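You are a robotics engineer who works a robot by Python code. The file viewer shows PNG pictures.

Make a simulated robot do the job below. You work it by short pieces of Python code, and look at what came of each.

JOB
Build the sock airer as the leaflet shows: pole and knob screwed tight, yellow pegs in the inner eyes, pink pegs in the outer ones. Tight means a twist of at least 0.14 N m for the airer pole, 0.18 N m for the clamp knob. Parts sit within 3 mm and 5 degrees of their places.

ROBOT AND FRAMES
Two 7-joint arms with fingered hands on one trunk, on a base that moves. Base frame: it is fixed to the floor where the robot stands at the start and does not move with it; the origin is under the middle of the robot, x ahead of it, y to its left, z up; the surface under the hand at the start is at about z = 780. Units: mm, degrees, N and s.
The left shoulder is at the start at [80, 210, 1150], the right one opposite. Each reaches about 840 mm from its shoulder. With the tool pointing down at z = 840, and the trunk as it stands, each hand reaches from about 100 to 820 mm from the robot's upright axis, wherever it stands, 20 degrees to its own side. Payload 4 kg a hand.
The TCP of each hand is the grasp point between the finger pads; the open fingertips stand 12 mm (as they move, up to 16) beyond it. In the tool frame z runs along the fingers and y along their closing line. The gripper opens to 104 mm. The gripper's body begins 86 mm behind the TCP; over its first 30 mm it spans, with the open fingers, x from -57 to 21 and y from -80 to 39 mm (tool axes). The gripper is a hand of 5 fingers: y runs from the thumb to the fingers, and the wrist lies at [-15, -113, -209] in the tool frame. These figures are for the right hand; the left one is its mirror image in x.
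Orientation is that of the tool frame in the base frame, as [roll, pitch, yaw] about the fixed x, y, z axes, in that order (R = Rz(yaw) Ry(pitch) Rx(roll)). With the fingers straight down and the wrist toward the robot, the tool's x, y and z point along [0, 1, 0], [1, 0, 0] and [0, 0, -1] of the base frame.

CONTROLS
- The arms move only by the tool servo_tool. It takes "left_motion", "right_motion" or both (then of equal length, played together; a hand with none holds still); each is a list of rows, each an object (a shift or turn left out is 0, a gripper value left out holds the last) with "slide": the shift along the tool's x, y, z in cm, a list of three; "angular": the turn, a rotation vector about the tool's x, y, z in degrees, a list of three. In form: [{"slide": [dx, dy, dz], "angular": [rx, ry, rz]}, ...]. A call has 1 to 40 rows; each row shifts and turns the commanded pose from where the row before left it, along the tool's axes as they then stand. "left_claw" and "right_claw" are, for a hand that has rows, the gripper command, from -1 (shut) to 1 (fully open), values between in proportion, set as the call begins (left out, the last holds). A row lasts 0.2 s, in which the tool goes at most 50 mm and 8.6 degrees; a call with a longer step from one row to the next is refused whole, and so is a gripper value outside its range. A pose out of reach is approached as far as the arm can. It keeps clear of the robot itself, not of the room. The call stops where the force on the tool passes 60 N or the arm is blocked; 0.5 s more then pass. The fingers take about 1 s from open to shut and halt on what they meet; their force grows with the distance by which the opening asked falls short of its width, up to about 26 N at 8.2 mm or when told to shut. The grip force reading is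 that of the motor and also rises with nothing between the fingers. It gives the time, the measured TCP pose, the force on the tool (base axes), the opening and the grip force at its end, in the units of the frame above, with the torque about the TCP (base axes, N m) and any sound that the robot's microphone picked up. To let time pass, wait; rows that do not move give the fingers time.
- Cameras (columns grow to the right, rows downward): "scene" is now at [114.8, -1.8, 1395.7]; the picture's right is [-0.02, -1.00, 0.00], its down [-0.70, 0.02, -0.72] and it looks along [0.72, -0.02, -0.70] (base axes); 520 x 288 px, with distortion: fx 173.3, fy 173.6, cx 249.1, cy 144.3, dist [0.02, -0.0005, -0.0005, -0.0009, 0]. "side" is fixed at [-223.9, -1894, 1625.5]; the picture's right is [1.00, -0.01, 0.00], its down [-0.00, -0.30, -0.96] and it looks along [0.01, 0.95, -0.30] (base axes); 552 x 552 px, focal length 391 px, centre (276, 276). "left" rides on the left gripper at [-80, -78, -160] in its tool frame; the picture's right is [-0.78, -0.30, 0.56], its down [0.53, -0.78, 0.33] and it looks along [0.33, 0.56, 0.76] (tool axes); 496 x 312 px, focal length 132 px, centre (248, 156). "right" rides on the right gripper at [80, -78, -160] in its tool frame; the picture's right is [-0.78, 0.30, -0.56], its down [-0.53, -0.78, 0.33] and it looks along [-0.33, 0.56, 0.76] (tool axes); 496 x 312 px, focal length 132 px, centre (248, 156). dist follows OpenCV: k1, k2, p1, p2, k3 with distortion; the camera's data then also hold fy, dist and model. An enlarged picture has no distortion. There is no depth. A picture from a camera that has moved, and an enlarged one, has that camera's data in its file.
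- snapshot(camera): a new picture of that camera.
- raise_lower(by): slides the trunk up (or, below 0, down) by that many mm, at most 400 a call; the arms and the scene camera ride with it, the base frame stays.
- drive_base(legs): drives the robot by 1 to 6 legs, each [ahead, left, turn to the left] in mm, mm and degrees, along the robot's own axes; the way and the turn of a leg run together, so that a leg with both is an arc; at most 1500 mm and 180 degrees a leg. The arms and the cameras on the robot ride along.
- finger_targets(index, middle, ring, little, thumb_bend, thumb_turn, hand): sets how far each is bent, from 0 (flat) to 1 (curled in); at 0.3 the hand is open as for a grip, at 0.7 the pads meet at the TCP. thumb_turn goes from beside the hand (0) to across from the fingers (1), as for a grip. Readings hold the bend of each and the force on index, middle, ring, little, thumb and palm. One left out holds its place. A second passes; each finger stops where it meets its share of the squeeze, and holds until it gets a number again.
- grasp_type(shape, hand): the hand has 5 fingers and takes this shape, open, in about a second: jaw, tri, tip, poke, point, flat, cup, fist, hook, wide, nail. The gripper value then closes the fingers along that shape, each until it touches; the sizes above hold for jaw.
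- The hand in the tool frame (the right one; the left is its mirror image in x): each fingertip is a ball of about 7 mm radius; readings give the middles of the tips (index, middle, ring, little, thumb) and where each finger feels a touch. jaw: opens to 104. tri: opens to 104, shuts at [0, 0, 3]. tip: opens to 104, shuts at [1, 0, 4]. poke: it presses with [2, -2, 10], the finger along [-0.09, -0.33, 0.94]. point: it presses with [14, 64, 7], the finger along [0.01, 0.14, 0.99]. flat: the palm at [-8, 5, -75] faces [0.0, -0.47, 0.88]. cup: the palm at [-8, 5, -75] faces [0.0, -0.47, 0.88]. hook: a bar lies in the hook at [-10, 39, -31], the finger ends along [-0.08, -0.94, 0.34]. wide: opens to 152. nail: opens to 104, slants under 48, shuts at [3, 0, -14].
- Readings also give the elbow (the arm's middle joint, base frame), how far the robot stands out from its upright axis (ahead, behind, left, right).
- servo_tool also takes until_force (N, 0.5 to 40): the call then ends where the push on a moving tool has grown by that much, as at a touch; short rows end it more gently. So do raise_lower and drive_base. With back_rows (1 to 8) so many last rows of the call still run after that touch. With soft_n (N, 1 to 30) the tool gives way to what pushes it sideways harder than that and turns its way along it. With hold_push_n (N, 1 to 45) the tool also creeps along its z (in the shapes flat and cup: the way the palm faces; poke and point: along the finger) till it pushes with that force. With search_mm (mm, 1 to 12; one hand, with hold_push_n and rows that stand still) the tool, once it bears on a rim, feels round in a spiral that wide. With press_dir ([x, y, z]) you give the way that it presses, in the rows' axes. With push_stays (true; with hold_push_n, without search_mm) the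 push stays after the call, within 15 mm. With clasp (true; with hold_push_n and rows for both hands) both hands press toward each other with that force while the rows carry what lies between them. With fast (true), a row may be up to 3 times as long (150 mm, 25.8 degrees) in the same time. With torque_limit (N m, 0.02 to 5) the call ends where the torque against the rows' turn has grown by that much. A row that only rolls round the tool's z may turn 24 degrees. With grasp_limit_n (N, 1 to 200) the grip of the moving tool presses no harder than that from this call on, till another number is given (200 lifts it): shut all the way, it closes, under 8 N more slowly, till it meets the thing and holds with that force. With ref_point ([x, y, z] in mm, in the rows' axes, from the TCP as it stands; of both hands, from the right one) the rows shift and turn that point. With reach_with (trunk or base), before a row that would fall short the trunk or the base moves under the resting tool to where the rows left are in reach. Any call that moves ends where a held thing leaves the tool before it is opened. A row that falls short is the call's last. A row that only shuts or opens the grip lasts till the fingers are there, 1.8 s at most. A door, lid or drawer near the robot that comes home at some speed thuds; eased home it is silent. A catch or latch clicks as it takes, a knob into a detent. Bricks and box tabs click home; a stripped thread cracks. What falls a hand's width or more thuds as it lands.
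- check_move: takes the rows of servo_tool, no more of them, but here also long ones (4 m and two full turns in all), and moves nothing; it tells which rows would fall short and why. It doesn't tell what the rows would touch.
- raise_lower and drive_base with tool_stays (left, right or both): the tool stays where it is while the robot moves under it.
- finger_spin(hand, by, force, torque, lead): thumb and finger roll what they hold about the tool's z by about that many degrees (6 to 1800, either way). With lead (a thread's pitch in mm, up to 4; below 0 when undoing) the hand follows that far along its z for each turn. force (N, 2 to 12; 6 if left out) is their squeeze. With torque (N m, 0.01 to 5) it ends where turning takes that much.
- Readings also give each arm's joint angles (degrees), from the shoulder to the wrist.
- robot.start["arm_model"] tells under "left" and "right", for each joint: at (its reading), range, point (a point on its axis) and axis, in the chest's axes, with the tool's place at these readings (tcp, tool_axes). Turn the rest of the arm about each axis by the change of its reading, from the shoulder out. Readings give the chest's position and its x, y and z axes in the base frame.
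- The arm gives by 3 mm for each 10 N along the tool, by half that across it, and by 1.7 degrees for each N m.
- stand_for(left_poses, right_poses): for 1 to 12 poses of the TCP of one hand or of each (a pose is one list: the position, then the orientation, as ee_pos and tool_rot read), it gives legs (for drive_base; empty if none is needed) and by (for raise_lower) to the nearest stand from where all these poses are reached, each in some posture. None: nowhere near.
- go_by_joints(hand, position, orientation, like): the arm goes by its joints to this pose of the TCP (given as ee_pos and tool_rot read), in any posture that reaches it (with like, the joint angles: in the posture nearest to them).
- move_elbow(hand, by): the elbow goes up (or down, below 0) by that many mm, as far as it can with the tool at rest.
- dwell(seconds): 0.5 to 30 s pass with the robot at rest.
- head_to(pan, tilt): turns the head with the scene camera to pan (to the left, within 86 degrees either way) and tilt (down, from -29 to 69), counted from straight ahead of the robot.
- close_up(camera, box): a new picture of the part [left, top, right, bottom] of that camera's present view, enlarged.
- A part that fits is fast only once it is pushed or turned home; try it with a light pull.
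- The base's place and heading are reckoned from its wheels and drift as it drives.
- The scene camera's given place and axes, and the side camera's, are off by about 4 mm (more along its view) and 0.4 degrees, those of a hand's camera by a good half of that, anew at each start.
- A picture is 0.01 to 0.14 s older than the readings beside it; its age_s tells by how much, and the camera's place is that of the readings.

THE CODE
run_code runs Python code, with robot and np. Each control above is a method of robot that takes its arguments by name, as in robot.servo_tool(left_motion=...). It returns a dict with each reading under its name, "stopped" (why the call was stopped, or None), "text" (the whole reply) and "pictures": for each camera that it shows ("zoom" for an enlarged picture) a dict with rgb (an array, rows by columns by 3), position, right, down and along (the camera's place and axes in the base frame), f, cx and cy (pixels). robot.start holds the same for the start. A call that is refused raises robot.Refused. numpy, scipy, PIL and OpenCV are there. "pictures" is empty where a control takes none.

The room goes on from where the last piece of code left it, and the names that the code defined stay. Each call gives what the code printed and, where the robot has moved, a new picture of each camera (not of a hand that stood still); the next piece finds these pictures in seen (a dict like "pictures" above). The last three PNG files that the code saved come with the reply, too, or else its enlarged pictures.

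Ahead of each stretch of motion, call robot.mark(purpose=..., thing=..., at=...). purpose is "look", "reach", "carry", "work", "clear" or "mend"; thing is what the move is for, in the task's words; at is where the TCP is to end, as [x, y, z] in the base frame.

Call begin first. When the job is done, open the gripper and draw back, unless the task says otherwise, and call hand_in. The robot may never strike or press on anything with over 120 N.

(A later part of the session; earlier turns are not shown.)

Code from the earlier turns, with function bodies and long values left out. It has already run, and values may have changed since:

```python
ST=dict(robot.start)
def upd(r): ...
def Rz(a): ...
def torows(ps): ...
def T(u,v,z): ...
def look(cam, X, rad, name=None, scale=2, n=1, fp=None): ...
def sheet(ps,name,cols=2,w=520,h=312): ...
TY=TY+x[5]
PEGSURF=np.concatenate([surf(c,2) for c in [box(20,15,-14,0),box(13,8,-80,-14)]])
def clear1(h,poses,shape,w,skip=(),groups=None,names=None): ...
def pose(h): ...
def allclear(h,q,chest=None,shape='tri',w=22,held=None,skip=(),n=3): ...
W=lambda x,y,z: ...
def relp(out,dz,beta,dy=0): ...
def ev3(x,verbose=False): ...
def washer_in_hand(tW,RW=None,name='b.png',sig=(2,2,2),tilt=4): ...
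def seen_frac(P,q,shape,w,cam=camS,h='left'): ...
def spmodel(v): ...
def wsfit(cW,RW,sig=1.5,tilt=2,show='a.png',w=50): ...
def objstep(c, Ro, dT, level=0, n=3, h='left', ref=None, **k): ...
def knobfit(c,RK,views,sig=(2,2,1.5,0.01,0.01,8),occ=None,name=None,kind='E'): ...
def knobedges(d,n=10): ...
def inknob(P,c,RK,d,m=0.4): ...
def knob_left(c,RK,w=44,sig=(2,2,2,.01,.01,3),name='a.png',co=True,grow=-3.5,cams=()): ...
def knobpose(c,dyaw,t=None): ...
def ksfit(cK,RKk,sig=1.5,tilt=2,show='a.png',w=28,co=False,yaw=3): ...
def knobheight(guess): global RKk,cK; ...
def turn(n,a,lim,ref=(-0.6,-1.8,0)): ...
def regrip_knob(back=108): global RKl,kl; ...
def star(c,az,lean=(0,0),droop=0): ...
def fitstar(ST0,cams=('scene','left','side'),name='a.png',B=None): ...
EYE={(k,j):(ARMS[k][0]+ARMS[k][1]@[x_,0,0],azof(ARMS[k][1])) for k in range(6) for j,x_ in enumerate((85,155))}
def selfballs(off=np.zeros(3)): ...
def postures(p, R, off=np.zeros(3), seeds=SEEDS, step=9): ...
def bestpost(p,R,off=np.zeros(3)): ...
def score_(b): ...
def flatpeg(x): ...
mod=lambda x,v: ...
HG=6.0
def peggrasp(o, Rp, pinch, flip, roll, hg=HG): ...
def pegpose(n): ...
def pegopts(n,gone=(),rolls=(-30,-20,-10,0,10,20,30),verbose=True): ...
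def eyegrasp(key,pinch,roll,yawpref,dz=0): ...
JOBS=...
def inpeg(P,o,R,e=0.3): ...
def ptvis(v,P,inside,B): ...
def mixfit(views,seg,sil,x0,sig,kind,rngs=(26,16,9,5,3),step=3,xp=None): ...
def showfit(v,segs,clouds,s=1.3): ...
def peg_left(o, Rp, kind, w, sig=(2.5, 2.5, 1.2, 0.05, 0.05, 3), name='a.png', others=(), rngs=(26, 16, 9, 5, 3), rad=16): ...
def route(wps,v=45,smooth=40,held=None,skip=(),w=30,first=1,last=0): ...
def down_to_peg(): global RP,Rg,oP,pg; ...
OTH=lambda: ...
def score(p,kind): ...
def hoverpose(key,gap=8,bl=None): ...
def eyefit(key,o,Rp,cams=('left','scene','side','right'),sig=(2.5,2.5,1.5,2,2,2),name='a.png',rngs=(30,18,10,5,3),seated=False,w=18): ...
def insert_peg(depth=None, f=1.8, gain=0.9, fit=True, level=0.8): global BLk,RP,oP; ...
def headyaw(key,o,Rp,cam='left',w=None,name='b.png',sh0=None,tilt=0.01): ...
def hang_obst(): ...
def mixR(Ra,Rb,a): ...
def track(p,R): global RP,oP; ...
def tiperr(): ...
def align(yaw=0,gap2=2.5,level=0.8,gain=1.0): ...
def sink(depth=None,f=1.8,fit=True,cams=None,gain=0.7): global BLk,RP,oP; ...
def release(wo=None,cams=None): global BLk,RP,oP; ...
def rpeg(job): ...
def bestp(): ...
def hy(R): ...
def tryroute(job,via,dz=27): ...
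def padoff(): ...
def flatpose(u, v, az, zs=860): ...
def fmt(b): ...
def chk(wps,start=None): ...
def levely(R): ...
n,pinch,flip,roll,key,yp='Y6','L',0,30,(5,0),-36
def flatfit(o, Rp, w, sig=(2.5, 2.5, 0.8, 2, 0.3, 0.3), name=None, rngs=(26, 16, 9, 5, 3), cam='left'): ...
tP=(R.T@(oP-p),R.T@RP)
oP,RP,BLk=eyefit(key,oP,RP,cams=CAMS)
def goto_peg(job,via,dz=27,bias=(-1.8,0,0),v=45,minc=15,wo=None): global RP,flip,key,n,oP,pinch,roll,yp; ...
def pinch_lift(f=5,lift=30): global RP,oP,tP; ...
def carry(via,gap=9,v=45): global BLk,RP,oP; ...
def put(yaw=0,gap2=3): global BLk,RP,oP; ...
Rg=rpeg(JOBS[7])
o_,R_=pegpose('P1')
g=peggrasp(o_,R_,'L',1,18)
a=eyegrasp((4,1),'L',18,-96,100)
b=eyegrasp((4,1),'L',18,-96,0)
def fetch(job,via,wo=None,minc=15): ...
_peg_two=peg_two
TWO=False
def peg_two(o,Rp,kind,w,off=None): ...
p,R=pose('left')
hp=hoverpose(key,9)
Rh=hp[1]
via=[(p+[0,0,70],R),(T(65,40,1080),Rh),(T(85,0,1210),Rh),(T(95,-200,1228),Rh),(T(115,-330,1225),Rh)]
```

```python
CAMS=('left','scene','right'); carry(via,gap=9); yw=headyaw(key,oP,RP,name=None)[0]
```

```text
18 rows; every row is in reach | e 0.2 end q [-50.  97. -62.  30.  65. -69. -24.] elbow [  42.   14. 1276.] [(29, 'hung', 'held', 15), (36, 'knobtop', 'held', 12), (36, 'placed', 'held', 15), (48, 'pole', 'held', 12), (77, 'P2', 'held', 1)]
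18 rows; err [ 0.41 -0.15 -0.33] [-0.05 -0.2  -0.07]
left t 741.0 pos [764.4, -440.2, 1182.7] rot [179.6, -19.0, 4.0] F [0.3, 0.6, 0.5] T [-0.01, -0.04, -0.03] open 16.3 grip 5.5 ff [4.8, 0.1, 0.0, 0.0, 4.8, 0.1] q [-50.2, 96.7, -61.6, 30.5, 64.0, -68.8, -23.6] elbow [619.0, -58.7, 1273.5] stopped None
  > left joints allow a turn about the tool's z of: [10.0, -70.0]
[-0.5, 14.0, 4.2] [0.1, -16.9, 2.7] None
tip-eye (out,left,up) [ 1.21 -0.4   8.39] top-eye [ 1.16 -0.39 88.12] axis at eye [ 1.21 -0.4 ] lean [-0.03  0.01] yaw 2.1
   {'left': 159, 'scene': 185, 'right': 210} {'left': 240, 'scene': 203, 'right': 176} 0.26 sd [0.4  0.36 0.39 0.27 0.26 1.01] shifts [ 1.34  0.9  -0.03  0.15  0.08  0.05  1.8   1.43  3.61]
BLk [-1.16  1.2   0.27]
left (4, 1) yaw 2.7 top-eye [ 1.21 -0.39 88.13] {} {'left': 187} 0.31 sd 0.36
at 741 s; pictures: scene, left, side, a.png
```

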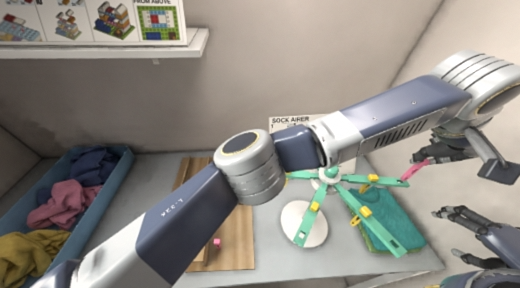

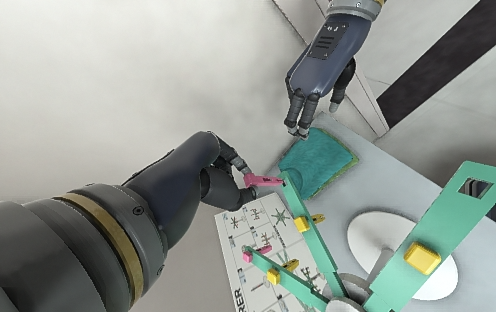

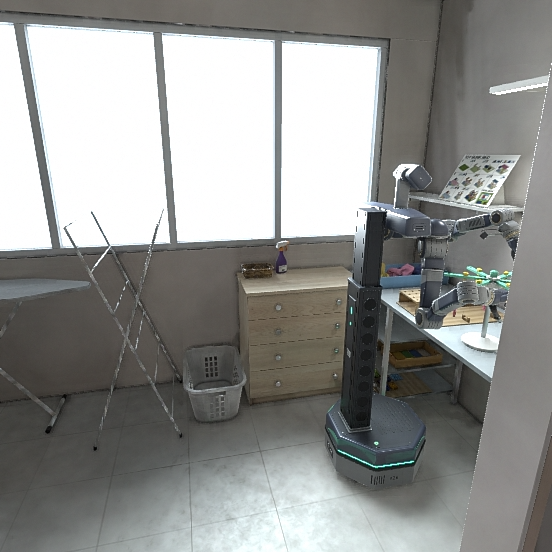

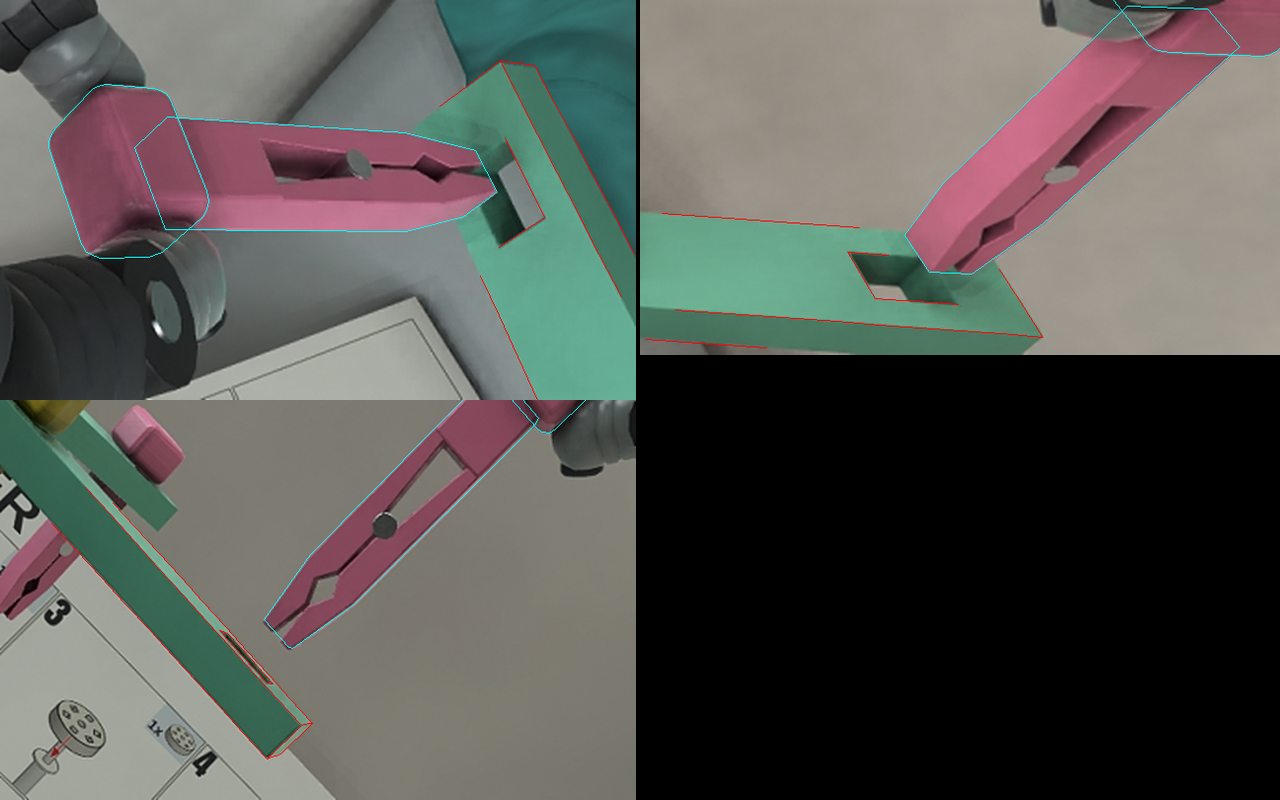

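```python
put(2.0)
```

```text
align rv [ 0.  0. -2.] tip now [-1.62  1.41  4.2 ] None [-0.5, 14.0, 4.2] [0.1, -16.9, 2.7]
tip-eye (out,left,up) [-0.86  0.93  3.23] top-eye [-0.54  1.28 82.97] axis at eye [-0.87  0.92] lean [0.23 0.25] yaw 0.8
   {'left': 161, 'scene': 171, 'right': 222} {'left': 237, 'scene': 215, 'right': 181} 0.3 sd [0.4  0.33 0.43 0.26 0.26 1.06] shifts [ 1.48  1.24  0.66  0.16  0.24 -0.09  1.48  1.17  3.59]
17 rows; sank 66.7 of 69.7 side err [-1.41 -2.4 ] stopped in row 17 (lef [-0.2, 0.3, -0.6] [5.3, 0.0, 0.1, 0.1, 5.2, 0.0] [[-1.1, 10.8, 4.9], None, None, None, [0.8, -11.2, 3.0]] None
tip-eye (out,left,up) [ -0.85  -0.07 -62.97] top-eye [ 0.49 -0.86 16.75] axis at eye [ 0.21 -0.69] lean [ 0.97 -0.57] yaw 0.4
   {'left': 131, 'scene': 181, 'right': 160} {'left': 153, 'scene': 147, 'right': 220} 0.41 sd [0.31 0.32 0.25 0.27 0.22 1.45] shifts [ 0.94 -0.95  0.74 -0.21  0.15 -0.3   0.72  1.12  3.12]
left (4, 1) yaw 0.2 top-eye [ 0.32 -0.86 16.8 ] {'left': 104} {'left': 197} 0.34 sd 0.39
0.15522895399368508
at 746 s; pictures: scene, left, side, a.png
```

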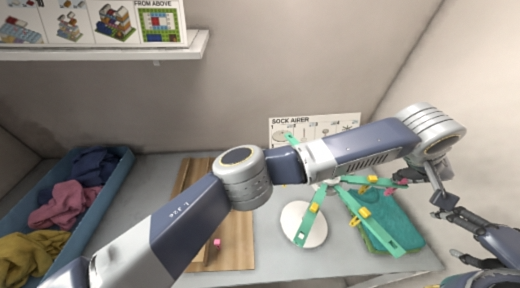

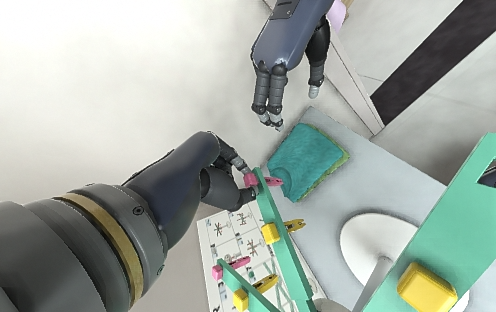

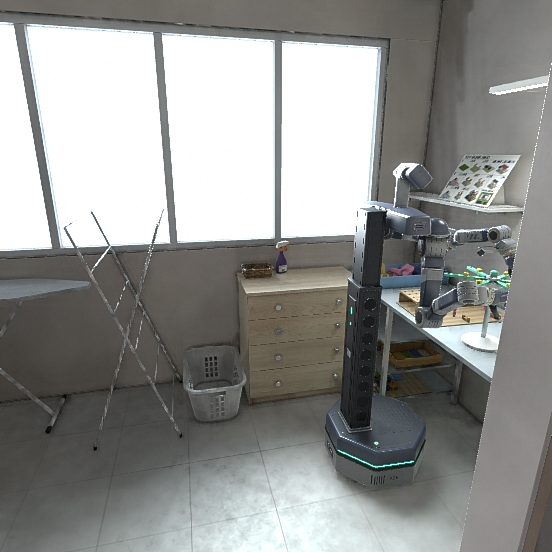

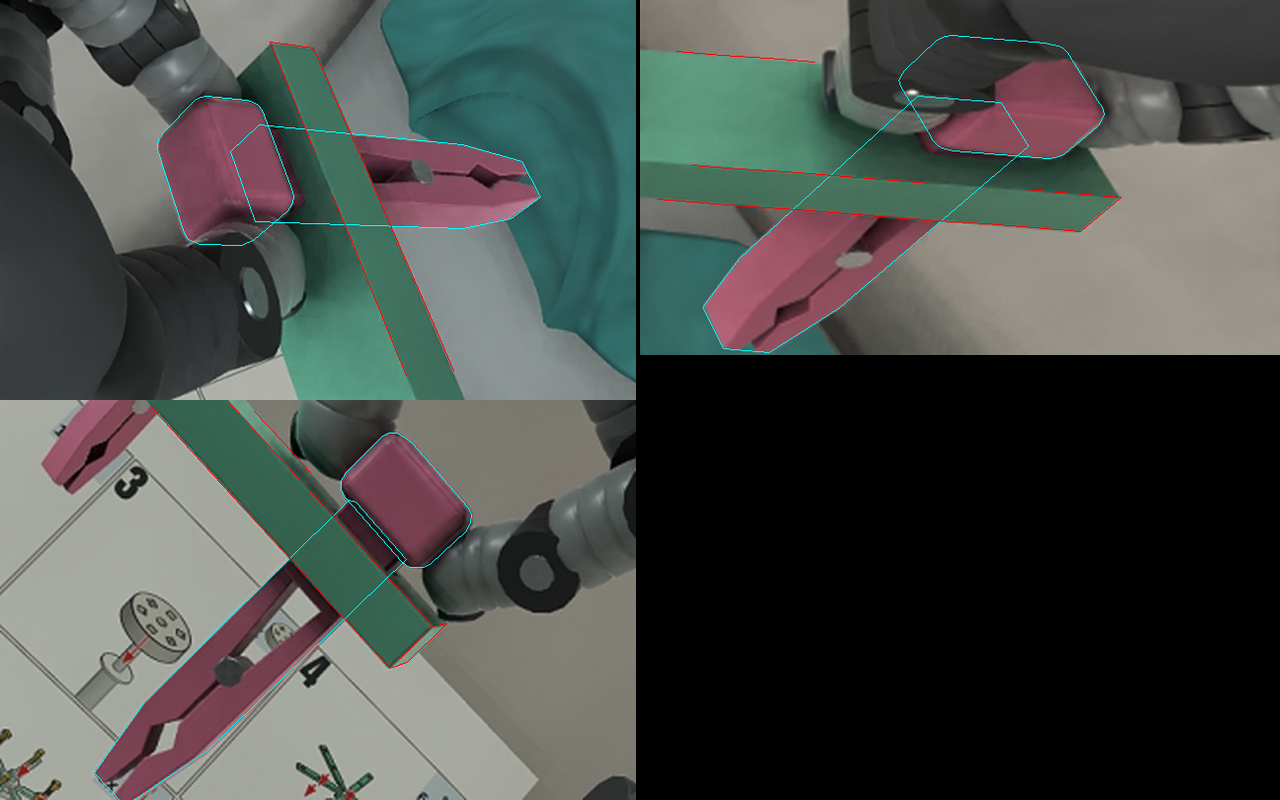

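```python
release(wo=32); headyaw(key,oP,RP,name=None)
hang_obst(); p,R=pose('left'); Rg=rpeg(JOBS[8])
via=[(T(125,-290,1175),mixR(R,Rg,0.08)),(T(150,-120,1190),mixR(R,Rg,0.45)),(T(195,70,1155),mixR(R,Rg,0.85)),(T(200,92,1040),None)]
tryroute(JOBS[8],via); print(ST['left_opening'])
o_,R_=pegpose('P4')
for r_ in (-20,-12): 
    g=peggrasp(o_,R_,'L',0,r_); print(r_,clear1('left',[g],'tip',35,skip=('P4',)),fmt(bestpost(*g)))
    for dz in (0,76,100): 
        b=bestpost(*eyegrasp((0,1),'L',r_,23,dz)); print('   ',fmt(b),allclear('left',b[0],shape='tip',w=33,n=3,skip=('placed',)))
```

```text
33.3 [0.0, 0.0, 0.0, 0.0, 1.2, 0.0] None
tip-eye (out,left,up) [ -0.21  -0.69 -65.99] top-eye [ 0.32 -0.26 13.74] axis at eye [ 0.23 -0.33] lean [0.38 0.31] yaw -2.2
   {'left': 145, 'scene': 190, 'right': 167} {'left': 187, 'scene': 140, 'right': 230} 0.37 sd [0.26 0.23 0.2  0.27 0.17 1.32] shifts [ 0.56 -0.66  0.73 -0.26  0.28 -0.39 -0.18  1.05  3.09]
left (4, 1) yaw -2.1 top-eye [ 0.22 -0.32 13.78] {'left': 122} {'left': 375} 0.6 sd 0.25
every row is in reach
22 rows; every row is in reach | e 0.2 end q [  74.   20. -105.  108.    8.  -63.   50.] elbow [-150.  343.  973.] [(35, 'P4', 'thumbtip', 19), (36, 'knobtop', 'thumbtip', 4), (46, 'hung', 'thumbtip', 2), (48, 'pole', 'thumbtip', 4), (50, 'placed', 'camera', 19)]
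33.3
-20 (52.2, 'rack', 'curled') ('q', [38.0, -4.0, -51.0, 108.0, 2.0, -65.0, 23.0], 'mg 39 self 142 air 61', [-197.0, 225.0, 954.0])
    ('q', [-10.0, 94.0, -86.0, 69.0, 52.0, -86.0, 108.0], 'mg 29 self 184 air 99', [137.0, 201.0, 1270.0]) [(23, 'hung', 'thumb'), (108, 'hub', 'thumb'), (113, 'knobtop', 'thumb')]
    ('q', [-11.0, 100.0, -78.0, 64.0, 54.0, -92.0, 102.0], 'mg 23 self 179 air 101', [133.0, 192.0, 1299.0]) [(70, 'hung', 'thumbtip'), (101, 'shelf', 'link'), (141, 'knobtop', 'thumbtip')]
    ('q', [-12.0, 103.0, -78.0, 62.0, 56.0, -93.0, 100.0], 'mg 21 self 177 air 103', [130.0, 189.0, 1315.0]) [(92, 'hung', 'thumbtip'), (104, 'shelf', 'link'), (206, 'wall', 'index')]
-12 (54.1, 'rails', 'indextip') ('q', [62.0, 4.0, -86.0, 108.0, -6.0, -70.0, 34.0], 'mg 39 self 185 air 44', [-170.0, 259.0, 953.0])
    ('q', [-15.0, 97.0, -89.0, 60.0, 57.0, -89.0, 102.0], 'mg 26 self 168 air 101', [131.0, 173.0, 1288.0]) [(23, 'hung', 'thumb'), (108, 'hub', 'thumb'), (113, 'knobtop', 'thumb')]
    ('q', [-17.0, 103.0, -82.0, 55.0, 58.0, -95.0, 95.0], 'mg 20 self 162 air 107', [125.0, 165.0, 1317.0]) [(71, 'hung', 'thumbtip'), (141, 'knobtop', 'thumbtip'), (142, 'hub', 'thumbtip')]
    ('q', [-18.0, 106.0, -82.0, 52.0, 60.0, -96.0, 93.0], 'mg 18 self 160 air 110', [120.0, 161.0, 1331.0]) [(92, 'hung', 'thumbtip'), (204, 'wall', 'index'), (411, 'table', 'thumbtip')]
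at 747 s; pictures: scene, left, side, a.png
```

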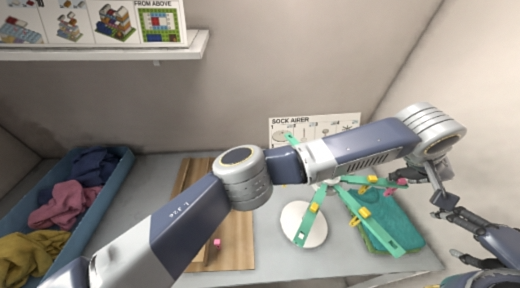

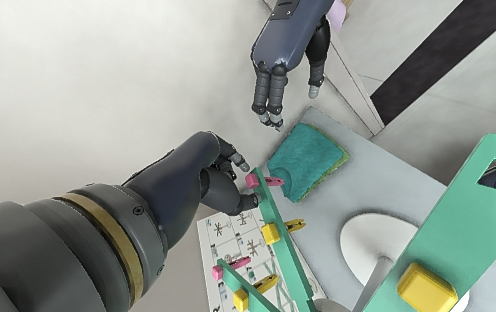

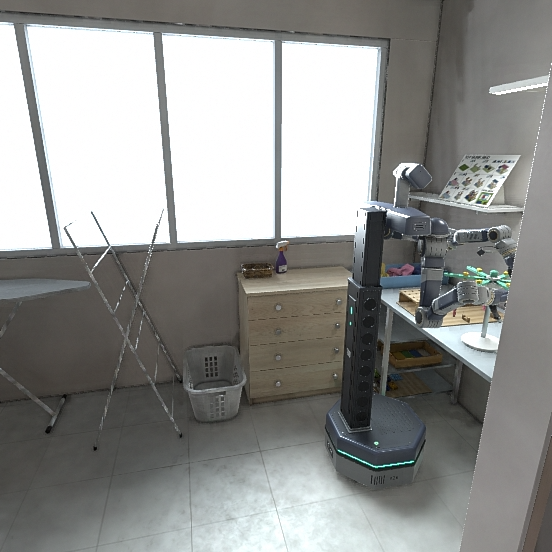

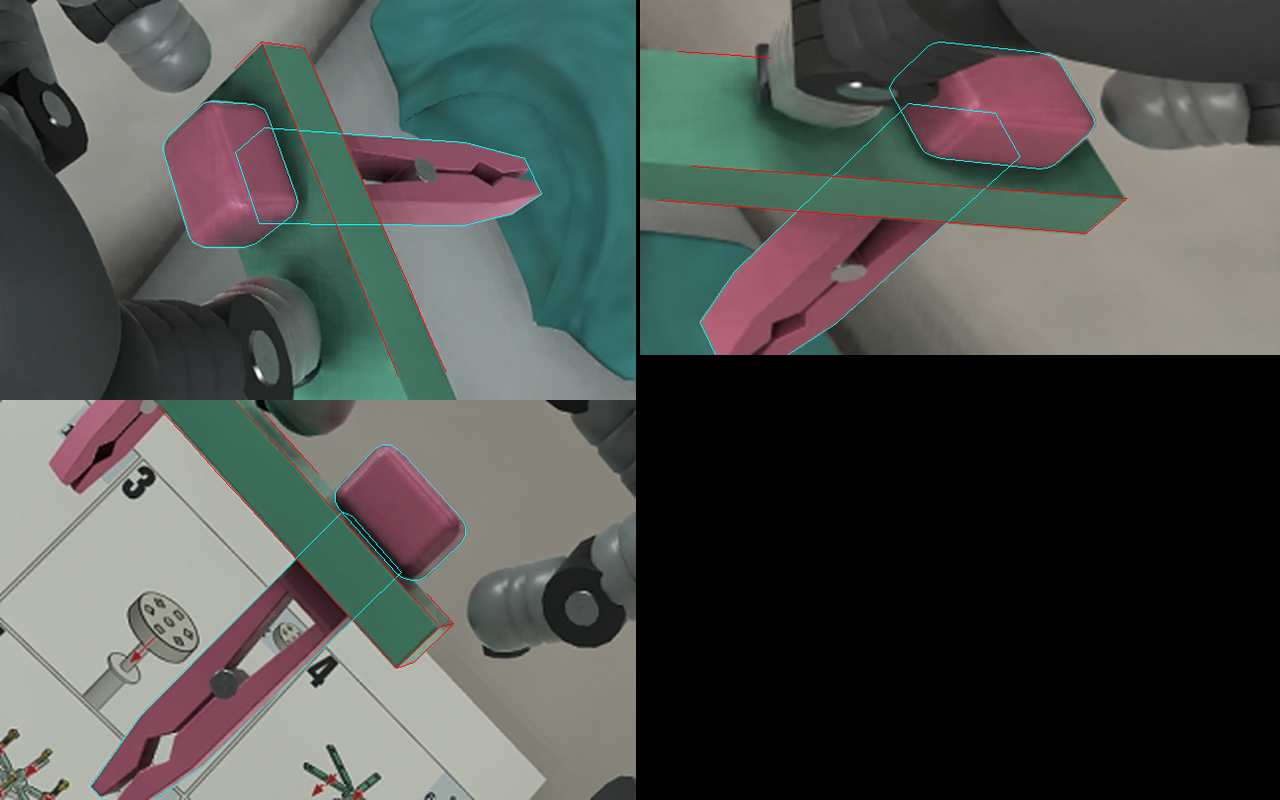

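```python
fetch(JOBS[8],via,wo=36)
```

```text
21 rows; every row is in reach | e 0.2 end q [ 69.  21. -99. 112.   9. -68.  50.] elbow [-140.  343.  973.] [(31, 'P4', 'indextip', 19), (35, 'knobtop', 'thumbtip', 4), (46, 'pole', 'thumbtip', 4), (47, 'hung', 'thumbtip', 2), (51, 'placed', 'camera', 19)]
21 rows; err [ 2.49 -0.56 -0.66] [-0.22  0.04 -0.33]
left t 752.5 pos [760.8, 42.9, 889.0] rot [-179.9, 20.2, 104.9] F [0.3, 0.2, -0.3] T [-0.04, 0.01, 0.0] open 35.6 grip 0.1 ff [0.0, 0.1, 0.0, 0.0, 0.1, 0.1] q [68.0, 24.0, -99.7, 111.9, 10.3, -67.2, 52.8] elbow [387.2, 245.7, 979.8] stopped None
  > left joints allow a turn about the tool's z of: [50.0, -70.0]
[0.2, 24.9, 4.6] [0.1, -25.7, 3.0] None
peg: pad point in tool [ 8.98 -2.36 27.94] top [199.58  90.57 865.97] az 6.2 lean [ 0. -0.] {'left': 122} 0.49 [0.45 0.25 1.09 0.05 0.05 1.29]
hover offset [ -2.02  -1.8  -29.32]
[0.2, 24.9, 4.6] [0.1, -25.7, 3.0] 35.6 None None None
peg: pad point in tool [-0.2  -2.04  3.61] top [198.8   90.6  866.08] az 6.3 lean [ 0.   -0.01] {'left': 155} 0.4 [0.38 0.24 0.84 0.05 0.05 0.76]
pad off [-0.2  -1.14  0.11]
at 754 s; pictures: scene, left, side, a.png
```

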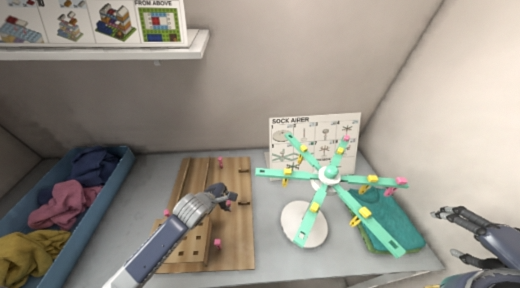

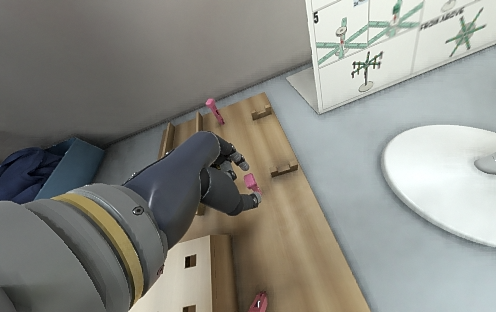

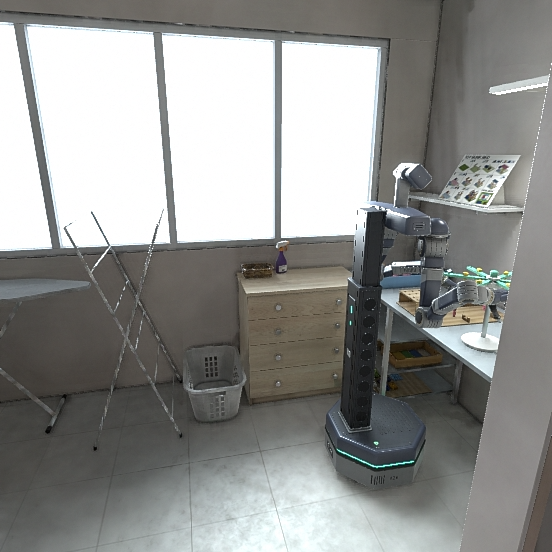

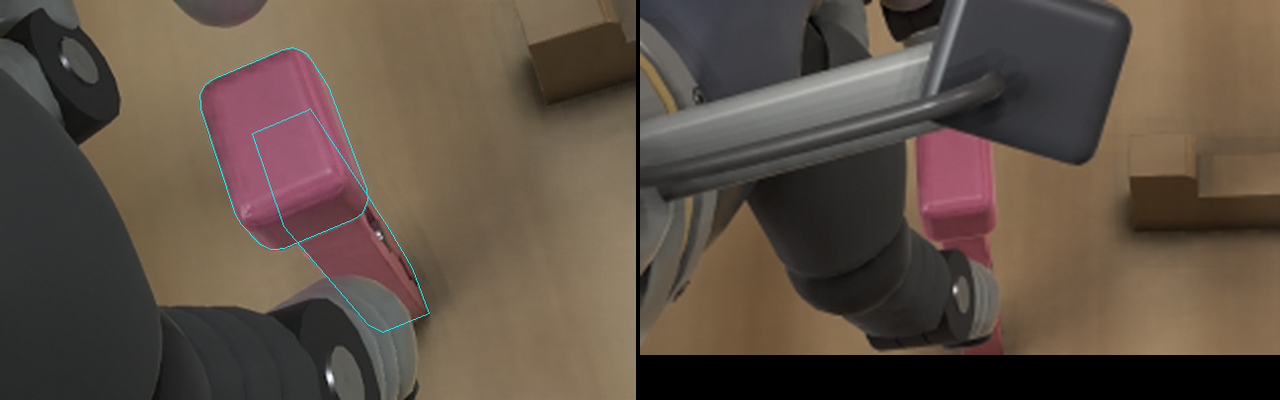

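```python
TWO=False; pinch_lift()
p,R=pose('left'); hp=hoverpose(key,9); Rh=hp[1]
via=[(p+[0,0,85],R),(T(245,55,1110),mixR(R,Rh,0.6)),(T(290,-40,1208),Rh)]
route(via+[(hp[0]+[0,0,16],hp[1]),hp,(hp[0]-[0,0,75],hp[1])],held=PEGSURF@tP[1].T+tP[0],w=20,last=4)
```

```text
0 [4.6, 0.1, 0.0, 0.1, 4.7, 0.1] 15.1 [-1.8, 14.8, 3.7] [-0.5, -14.9, 2.8] [[-0.3, 11.3, 3.9], None, None, None, [-0.5, -9.8, 3.8]] None
[5.2, 0.1, 0.0, 0.0, 5.1, 0.1] 15.3 [0.2, 14.8, 3.6] [0.2, -15.9, 2.1] None
peg: pad point in tool [-0.31  0.21  3.35] top [199.87  91.3  895.74] az 5.3 lean [2.6  0.22] {'left': 146} 0.51 [0.37 0.22 0.66 0.35 0.33 1.39]
14 rows; every row is in reach | e 0.1 end q [-18.  74. -55.  70.  17. -99.  93.] elbow [ 115.  162. 1157.] [(51, 'placed', 'camera', 1), (61, 'rails', 'held', 1), (80, 'rack', 'held', 1), (83, 'hung', 'held', 9), (91, 'rack', 'link', 2)]
at 756 s; pictures: scene, left, side, a.png
```

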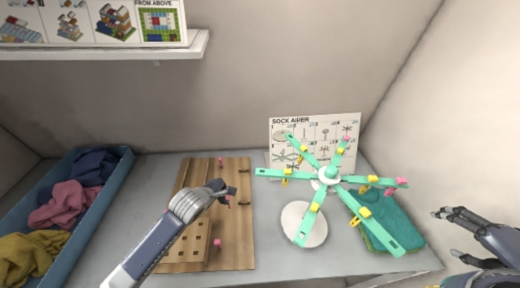

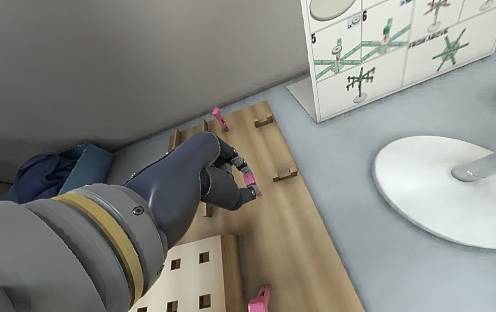

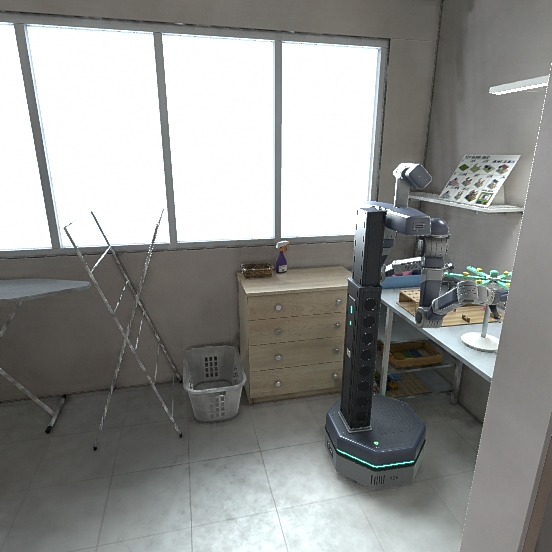

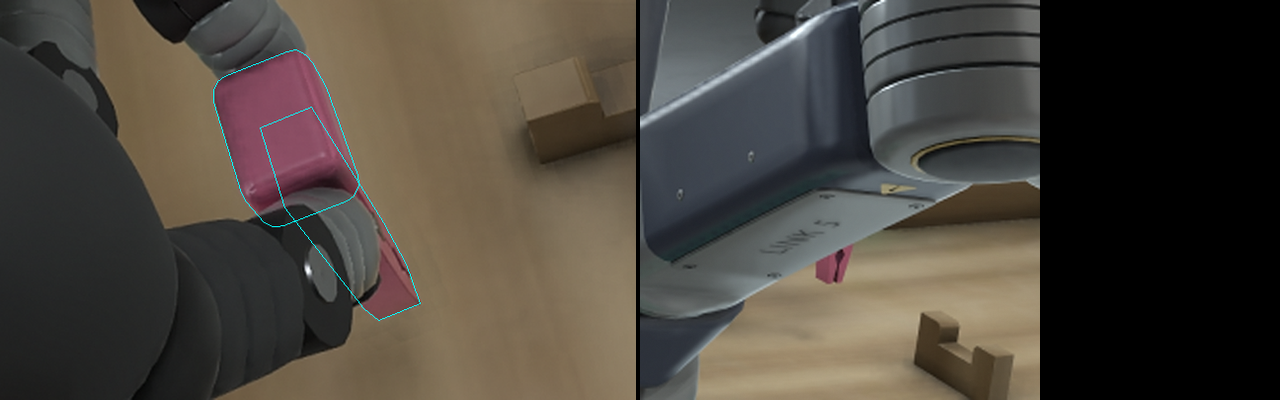

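```python
CAMS=('left','scene','right'); carry(via,gap=9); yw=headyaw(key,oP,RP,name=None)[0]
```

```text
12 rows; every row is in reach | e 0.2 end q [ -20.   83.  -51.   66.   20. -105.   88.] elbow [ 123.  147. 1203.] [(40, 'placed', 'held', 9), (63, 'rails', 'held', 1), (71, 'hung', 'held', 9), (80, 'rack', 'held', 1), (91, 'rack', 'link', 2)]
12 rows; err [0.59 1.44 1.86] [-0.19 -0.38  0.15]
left t 759.5 pos [906.9, -154.0, 1183.1] rot [177.1, 20.0, 123.1] F [-0.1, 0.4, -0.6] T [0.01, 0.01, -0.03] open 15.4 grip 4.9 ff [4.9, 0.1, 0.0, 0.0, 4.7, 0.0] q [-19.0, 83.3, -51.4, 67.0, 21.3, -104.6, 88.9] elbow [676.8, 87.9, 1204.2] stopped None
  > left joints allow a turn about the tool's z of: [160.0, -60.0]
[0.2, 14.8, 3.6] [-0.3, -14.8, 3.4] None
tip-eye (out,left,up) [ 3.7   2.76 10.49] top-eye [ 3.25  2.83 90.22] axis at eye [3.76 2.75] lean [-0.32  0.05] yaw -0.0
   {'left': 131, 'scene': 106} {'left': 80, 'scene': 97} 0.41 sd [0.55 0.42 0.76 0.46 0.49 1.44] shifts [-0.43 -2.54 -0.13  0.21 -0.45  0.29]
BLk [-2.93 -2.24  0.17]
left (0, 1) yaw -0.5 top-eye [ 2.93  2.98 90.51] {'left': 30} {'left': 218} 0.49 sd 0.21
at 760 s; pictures: scene, left, side, a.png
```

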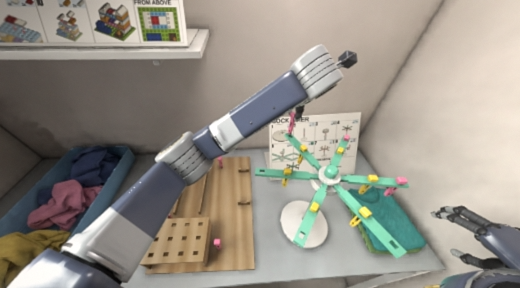

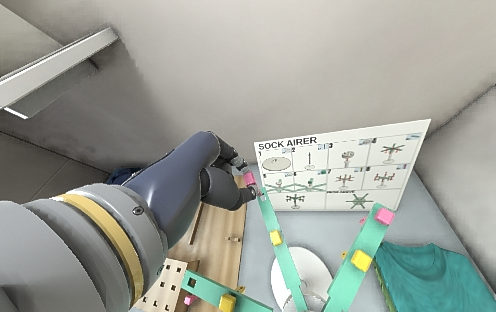

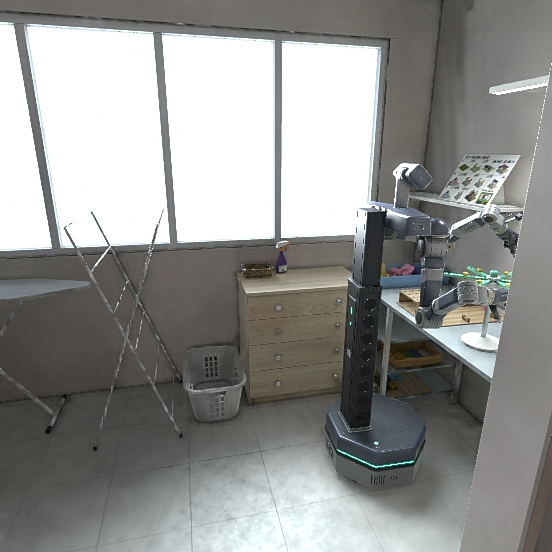

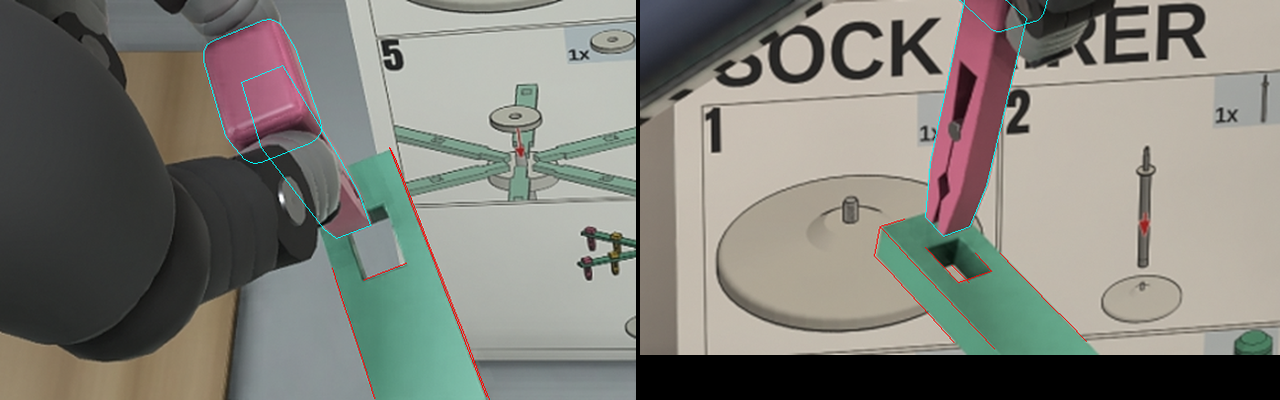

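```python
put(0)
```

```text
align rv [0. 0. 0.] tip now [2.18 0.32 2.79] None [0.2, 14.8, 3.6] [-0.3, -14.8, 3.4]
tip-eye (out,left,up) [1.13 0.41 2.2 ] top-eye [ 0.5   0.7  81.93] axis at eye [1.15 0.4 ] lean [-0.45  0.21] yaw 0.1
   {'left': 127, 'scene': 102} {'left': 85, 'scene': 84} 0.55 sd [0.55 0.42 0.81 0.44 0.54 1.45] shifts [ 0.08 -1.64  0.15  0.15 -0.63  0.26]
17 rows; sank 64.5 of 68.7 side err [-0.55 -0.21] stopped in row 17 (lef [0.9, -0.3, -0.1] [5.0, 0.0, 0.0, 0.0, 5.1, 0.0] [[-0.1, 11.3, 3.5], None, None, None, [0.0, -9.8, 4.1]] None
tip-eye (out,left,up) [ -0.09  -1.14 -62.16] top-eye [-0.93 -0.07 17.56] axis at eye [-0.75 -0.31] lean [-0.6   0.77] yaw 1.2
   {'left': 127} {'left': 71} 0.64 sd [1.35 1.01 1.39 1.7  1.99 1.52] shifts [ 0.85 -1.88  0.03]
left (0, 1) yaw 2.7 top-eye [-1.27 -0.02 17.77] {'left': 122} {'left': 202} 0.4 sd 0.21
2.728348334705885
at 764 s; pictures: scene, left, side, a.png
```

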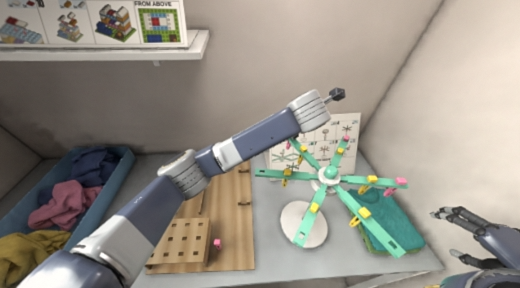

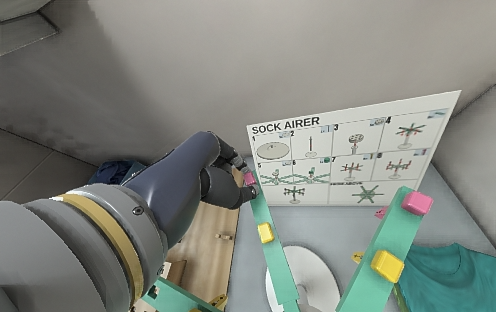

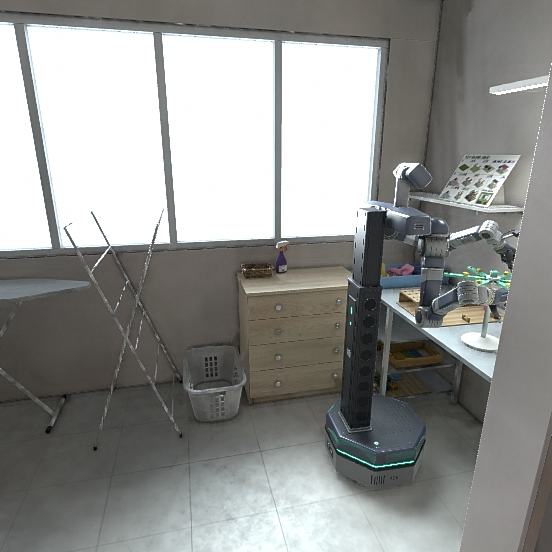

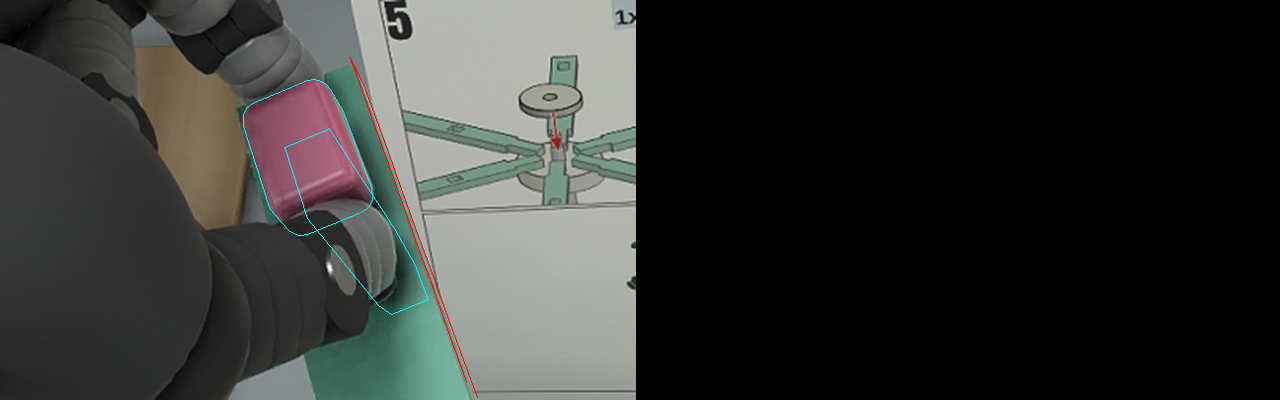

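```python
print(ST['left_fingertips'][0],ST['left_fingertips'][4],ST['left_tool_rot'])
for t in (0.01,1.0): print(headyaw(key,oP,RP,name='b.png',tilt=t)[0])
print(headyaw(key,oP,Rz(TY+EYE[key][1]),name='a.png',tilt=0.01)[0])
```

```text
[0.2, 14.8, 3.6] [-1.3, -14.7, 2.6] [177.1, 20.0, 123.4]
left (0, 1) yaw 2.7 top-eye [-1.27 -0.03 17.77] {'left': 122} {'left': 202} 0.41 sd 0.20
2.721828275158771
left (0, 1) yaw 2.7 top-eye [-1.23  0.02 17.74] {'left': 122} {'left': 200} 0.39 sd 0.21
2.7125313456691345
left (0, 1) yaw 2.9 top-eye [-1.34 -0.16 17.84] {'left': 138} {'left': 206} 0.46 sd 0.21
2.887567922275963
at 764 s; pictures: b.png, a.png
```

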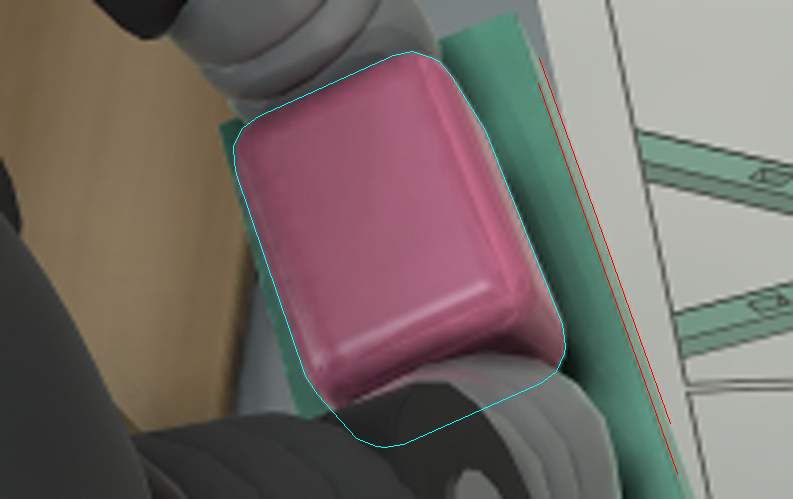

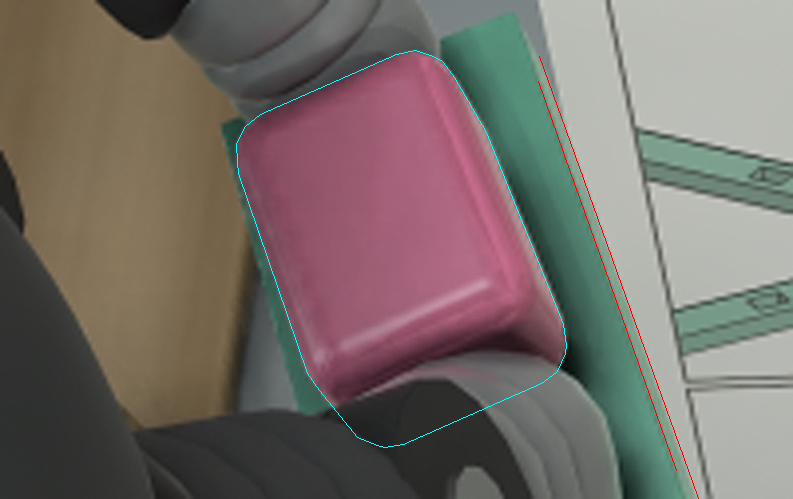

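```python
def twist(a,dz=0):
    p,R=pose('left'); c=oP+BLk; Q=Rz(a)
    r=upd(robot.servo_tool(left_motion=torows([(p,R),(c+Q@(p-c)+[0,0,dz],Q@R)]))); track(p,R); print(r['left_contact_force'],r['left_finger forces'],r['left_fingertips'][0],r['left_fingertips'][4])
twist(-2.4); y_=headyaw(key,oP,RP,name='b.png')[0]
if abs(y_)<2: release(wo=31); headyaw(key,oP,RP,name='b.png')
```

```text
[0.7, -0.6, 0.0] [4.7, 0.1, 0.0, 0.0, 5.1, 0.0] [0.2, 14.8, 3.6] [-1.3, -14.7, 2.6]
left (0, 1) yaw -0.0 top-eye [-1.26  0.34 18.86] {'left': 137} {'left': 197} 0.49 sd 0.22
32.8 [0.0, 0.1, 0.1, 0.1, 0.3, 0.0] None
tip-eye (out,left,up) [ -0.09   0.04 -65.87] top-eye [-0.1   0.43 13.86] axis at eye [-0.1   0.36] lean [-0.01  0.28] yaw -1.0
   {'left': 130} {'left': 89} 0.72 sd [0.63 0.47 0.49 0.94 1.   1.61] shifts [ 0.97 -2.46  0.46]
left (0, 1) yaw -0.6 top-eye [-0.53  0.5  14.14] {'left': 138} {'left': 288} 0.38 sd 0.16
at 766 s; pictures: scene, left, side, a.png, b.png
```

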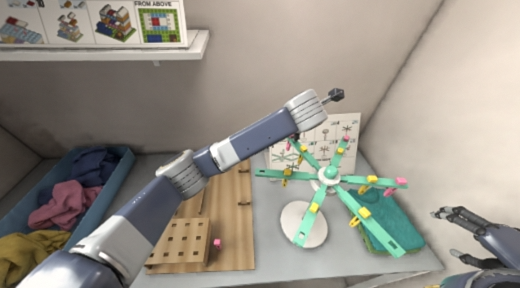

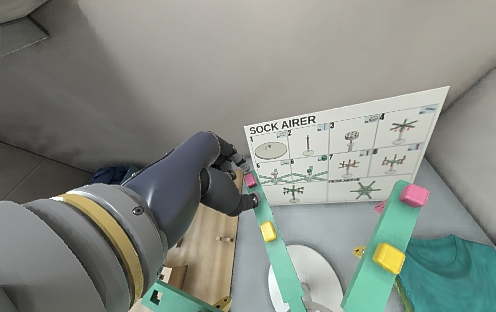

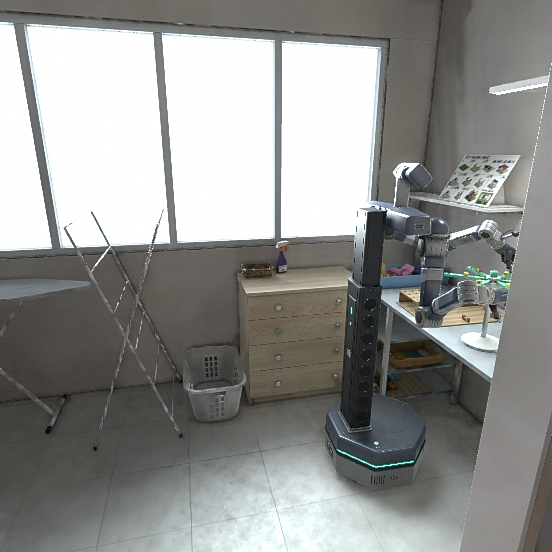

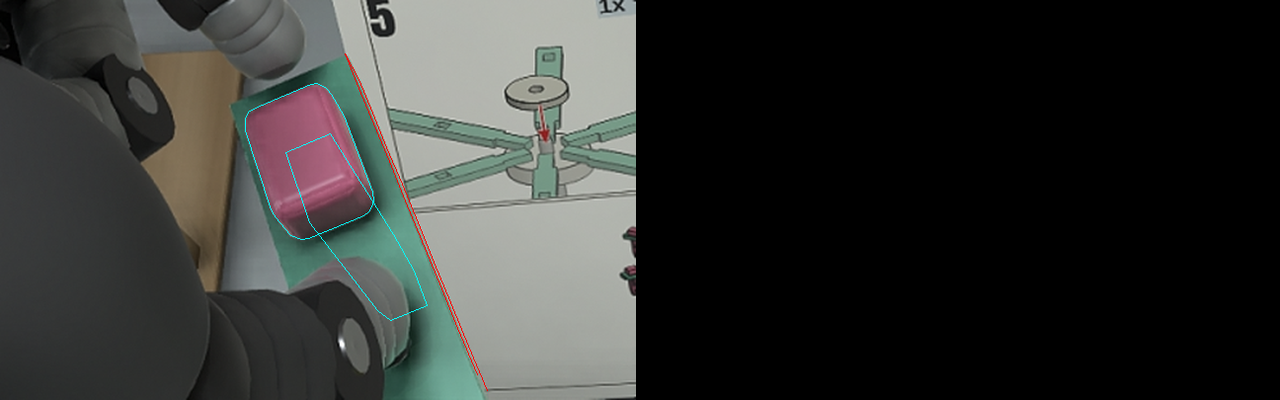

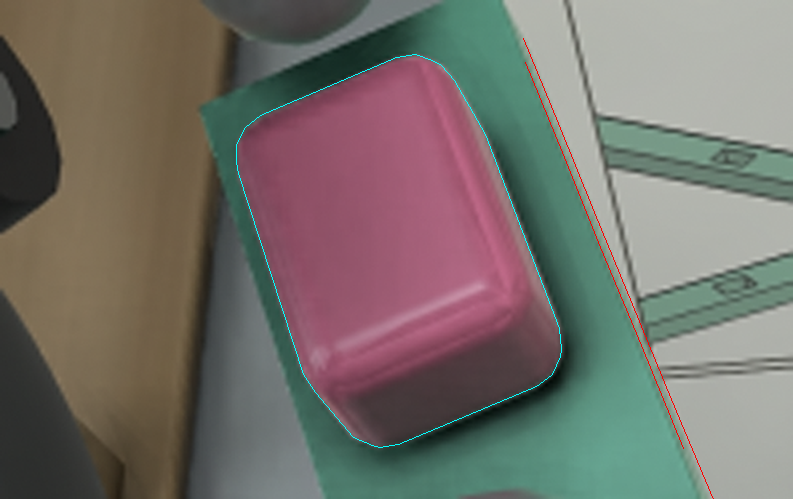

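```python
hang_obst(); p,R=pose('left'); Rg=rpeg(JOBS[9])
via=[(T(255,20,1155),mixR(R,Rg,0.3)),(T(195,200,1075),mixR(R,Rg,0.8))]
tryroute(JOBS[9],via)
o_,R_=pegpose('P6')
for r_ in (-20,-10,0,10): 
    g=peggrasp(o_,R_,'S',1,r_); print(r_,clear1('left',[g],'tip',25,skip=('P6',)),fmt(bestpost(*g)))
    for dz in (0,90): 
        b=bestpost(*eyegrasp((3,1),'S',r_,-66,dz)); print('   ',fmt(b),allclear('left',b[0],shape='tip',w=27,n=2,skip=('placed',)))
    a=eyegrasp((3,1),'S',r_,-66,100); b=eyegrasp((3,1),'S',r_,-66,0); print('   ',chk([(p+[0,0,90],R),(T(100,-150,1225),a[1]),a,b]))
```

```text
every row is in reach
17 rows; every row is in reach | e 0.1 end q [  61.   37.  -49.   70.   69. -103.  -65.] elbow [ -91.  390. 1006.] [(35, 'P6', 'thumbtip', 14), (42, 'rack', 'thumbtip', 14), (67, 'hung', 'indextip', 2), (68, 'placed', 'thumbtip', 4), (88, 'shelf', 'wrist', 4)]
-20 (5.5, 'rack', 'thumbtip') ('q', [70.0, 71.0, -107.0, 70.0, 121.0, -69.0, -68.0], 'mg 37 self 325 air 248', [-79.0, 508.0, 1161.0])
    ('q', [-35.0, 64.0, -46.0, 86.0, 49.0, -85.0, 37.0], 'mg 30 self 9 air 67', [64.0, 95.0, 1112.0]) [(22, 'hung', 'curled'), (90, 'hub', 'curled')]
    ('q', [-32.0, 83.0, -52.0, 81.0, 65.0, -86.0, 43.0], 'mg 29 self 67 air 93', [98.0, 89.0, 1207.0]) [(95, 'hung', 'thumbtip'), (141, 'knobtop', 'curled')]
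    every row is in reach
-10 (5.4, 'rack', 'thumbtip') ('q', [74.0, 77.0, -115.0, 81.0, 124.0, -54.0, -71.0], 'mg 32 self 330 air 249', [-94.0, 522.0, 1195.0])
    ('q', [-78.0, 56.0, 13.0, 85.0, -3.0, -103.0, 2.0], 'mg 12 self -15 air 36', [-117.0, 1.0, 1069.0]) [(31, 'hung', 'curled'), (102, 'hub', 'curled')]
    ('q', [-35.0, 88.0, -55.0, 80.0, 62.0, -90.0, 42.0], 'mg 25 self 49 air 106', [92.0, 74.0, 1231.0]) [(95, 'hung', 'thumbtip'), (386, 'table', 'link')]
    every row is in reach
0 (4.8, 'rack', 'thumbtip') ('q', [80.0, 76.0, -115.0, 90.0, 113.0, -46.0, -69.0], 'mg 27 self 332 air 261', [-126.0, 526.0, 1189.0])
    ('q', [-75.0, 56.0, 1.0, 84.0, -6.0, -104.0, 4.0], 'mg 11 self -32 air 34', [-101.0, 3.0, 1071.0]) [(39, 'hung', 'curled'), (113, 'hub', 'curled')]
    ('q', [-39.0, 92.0, -59.0, 78.0, 58.0, -94.0, 41.0], 'mg 21 self 32 air 122', [82.0, 58.0, 1253.0]) [(95, 'hung', 'thumbtip'), (401, 'table', 'thumbtip')]
    every row is in reach
10 (4.1, 'rack', 'thumbtip') ('q', [81.0, 17.0, -56.0, 98.0, 51.0, -93.0, -82.0], 'mg 22 self 223 air 280', [-165.0, 316.0, 964.0])
    ('q', [-38.0, 95.0, -83.0, 83.0, 59.0, -82.0, 51.0], 'mg 29 self -37 air 110', [86.0, 66.0, 1280.0]) [(48, 'hung', 'curled'), (125, 'hub', 'curled')]
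    ('q', [-52.0, 83.0, -45.0, 76.0, 33.0, -108.0, 29.0], 'mg 7 self 18 air 79', [32.0, 10.0, 1203.0]) [(95, 'hung', 'thumbtip'), (358, 'table', 'link')]
    left hand would fall short: row 7 (row 7: the arm would meet the other arm; short by 53.0 mm and 0.0 degrees; the last pose is in reach with the trunk moved by -100.0 mm; with reach_with the robot looks for a place from which the rows are in reach)
at 766 s; pictures: scene, side
```

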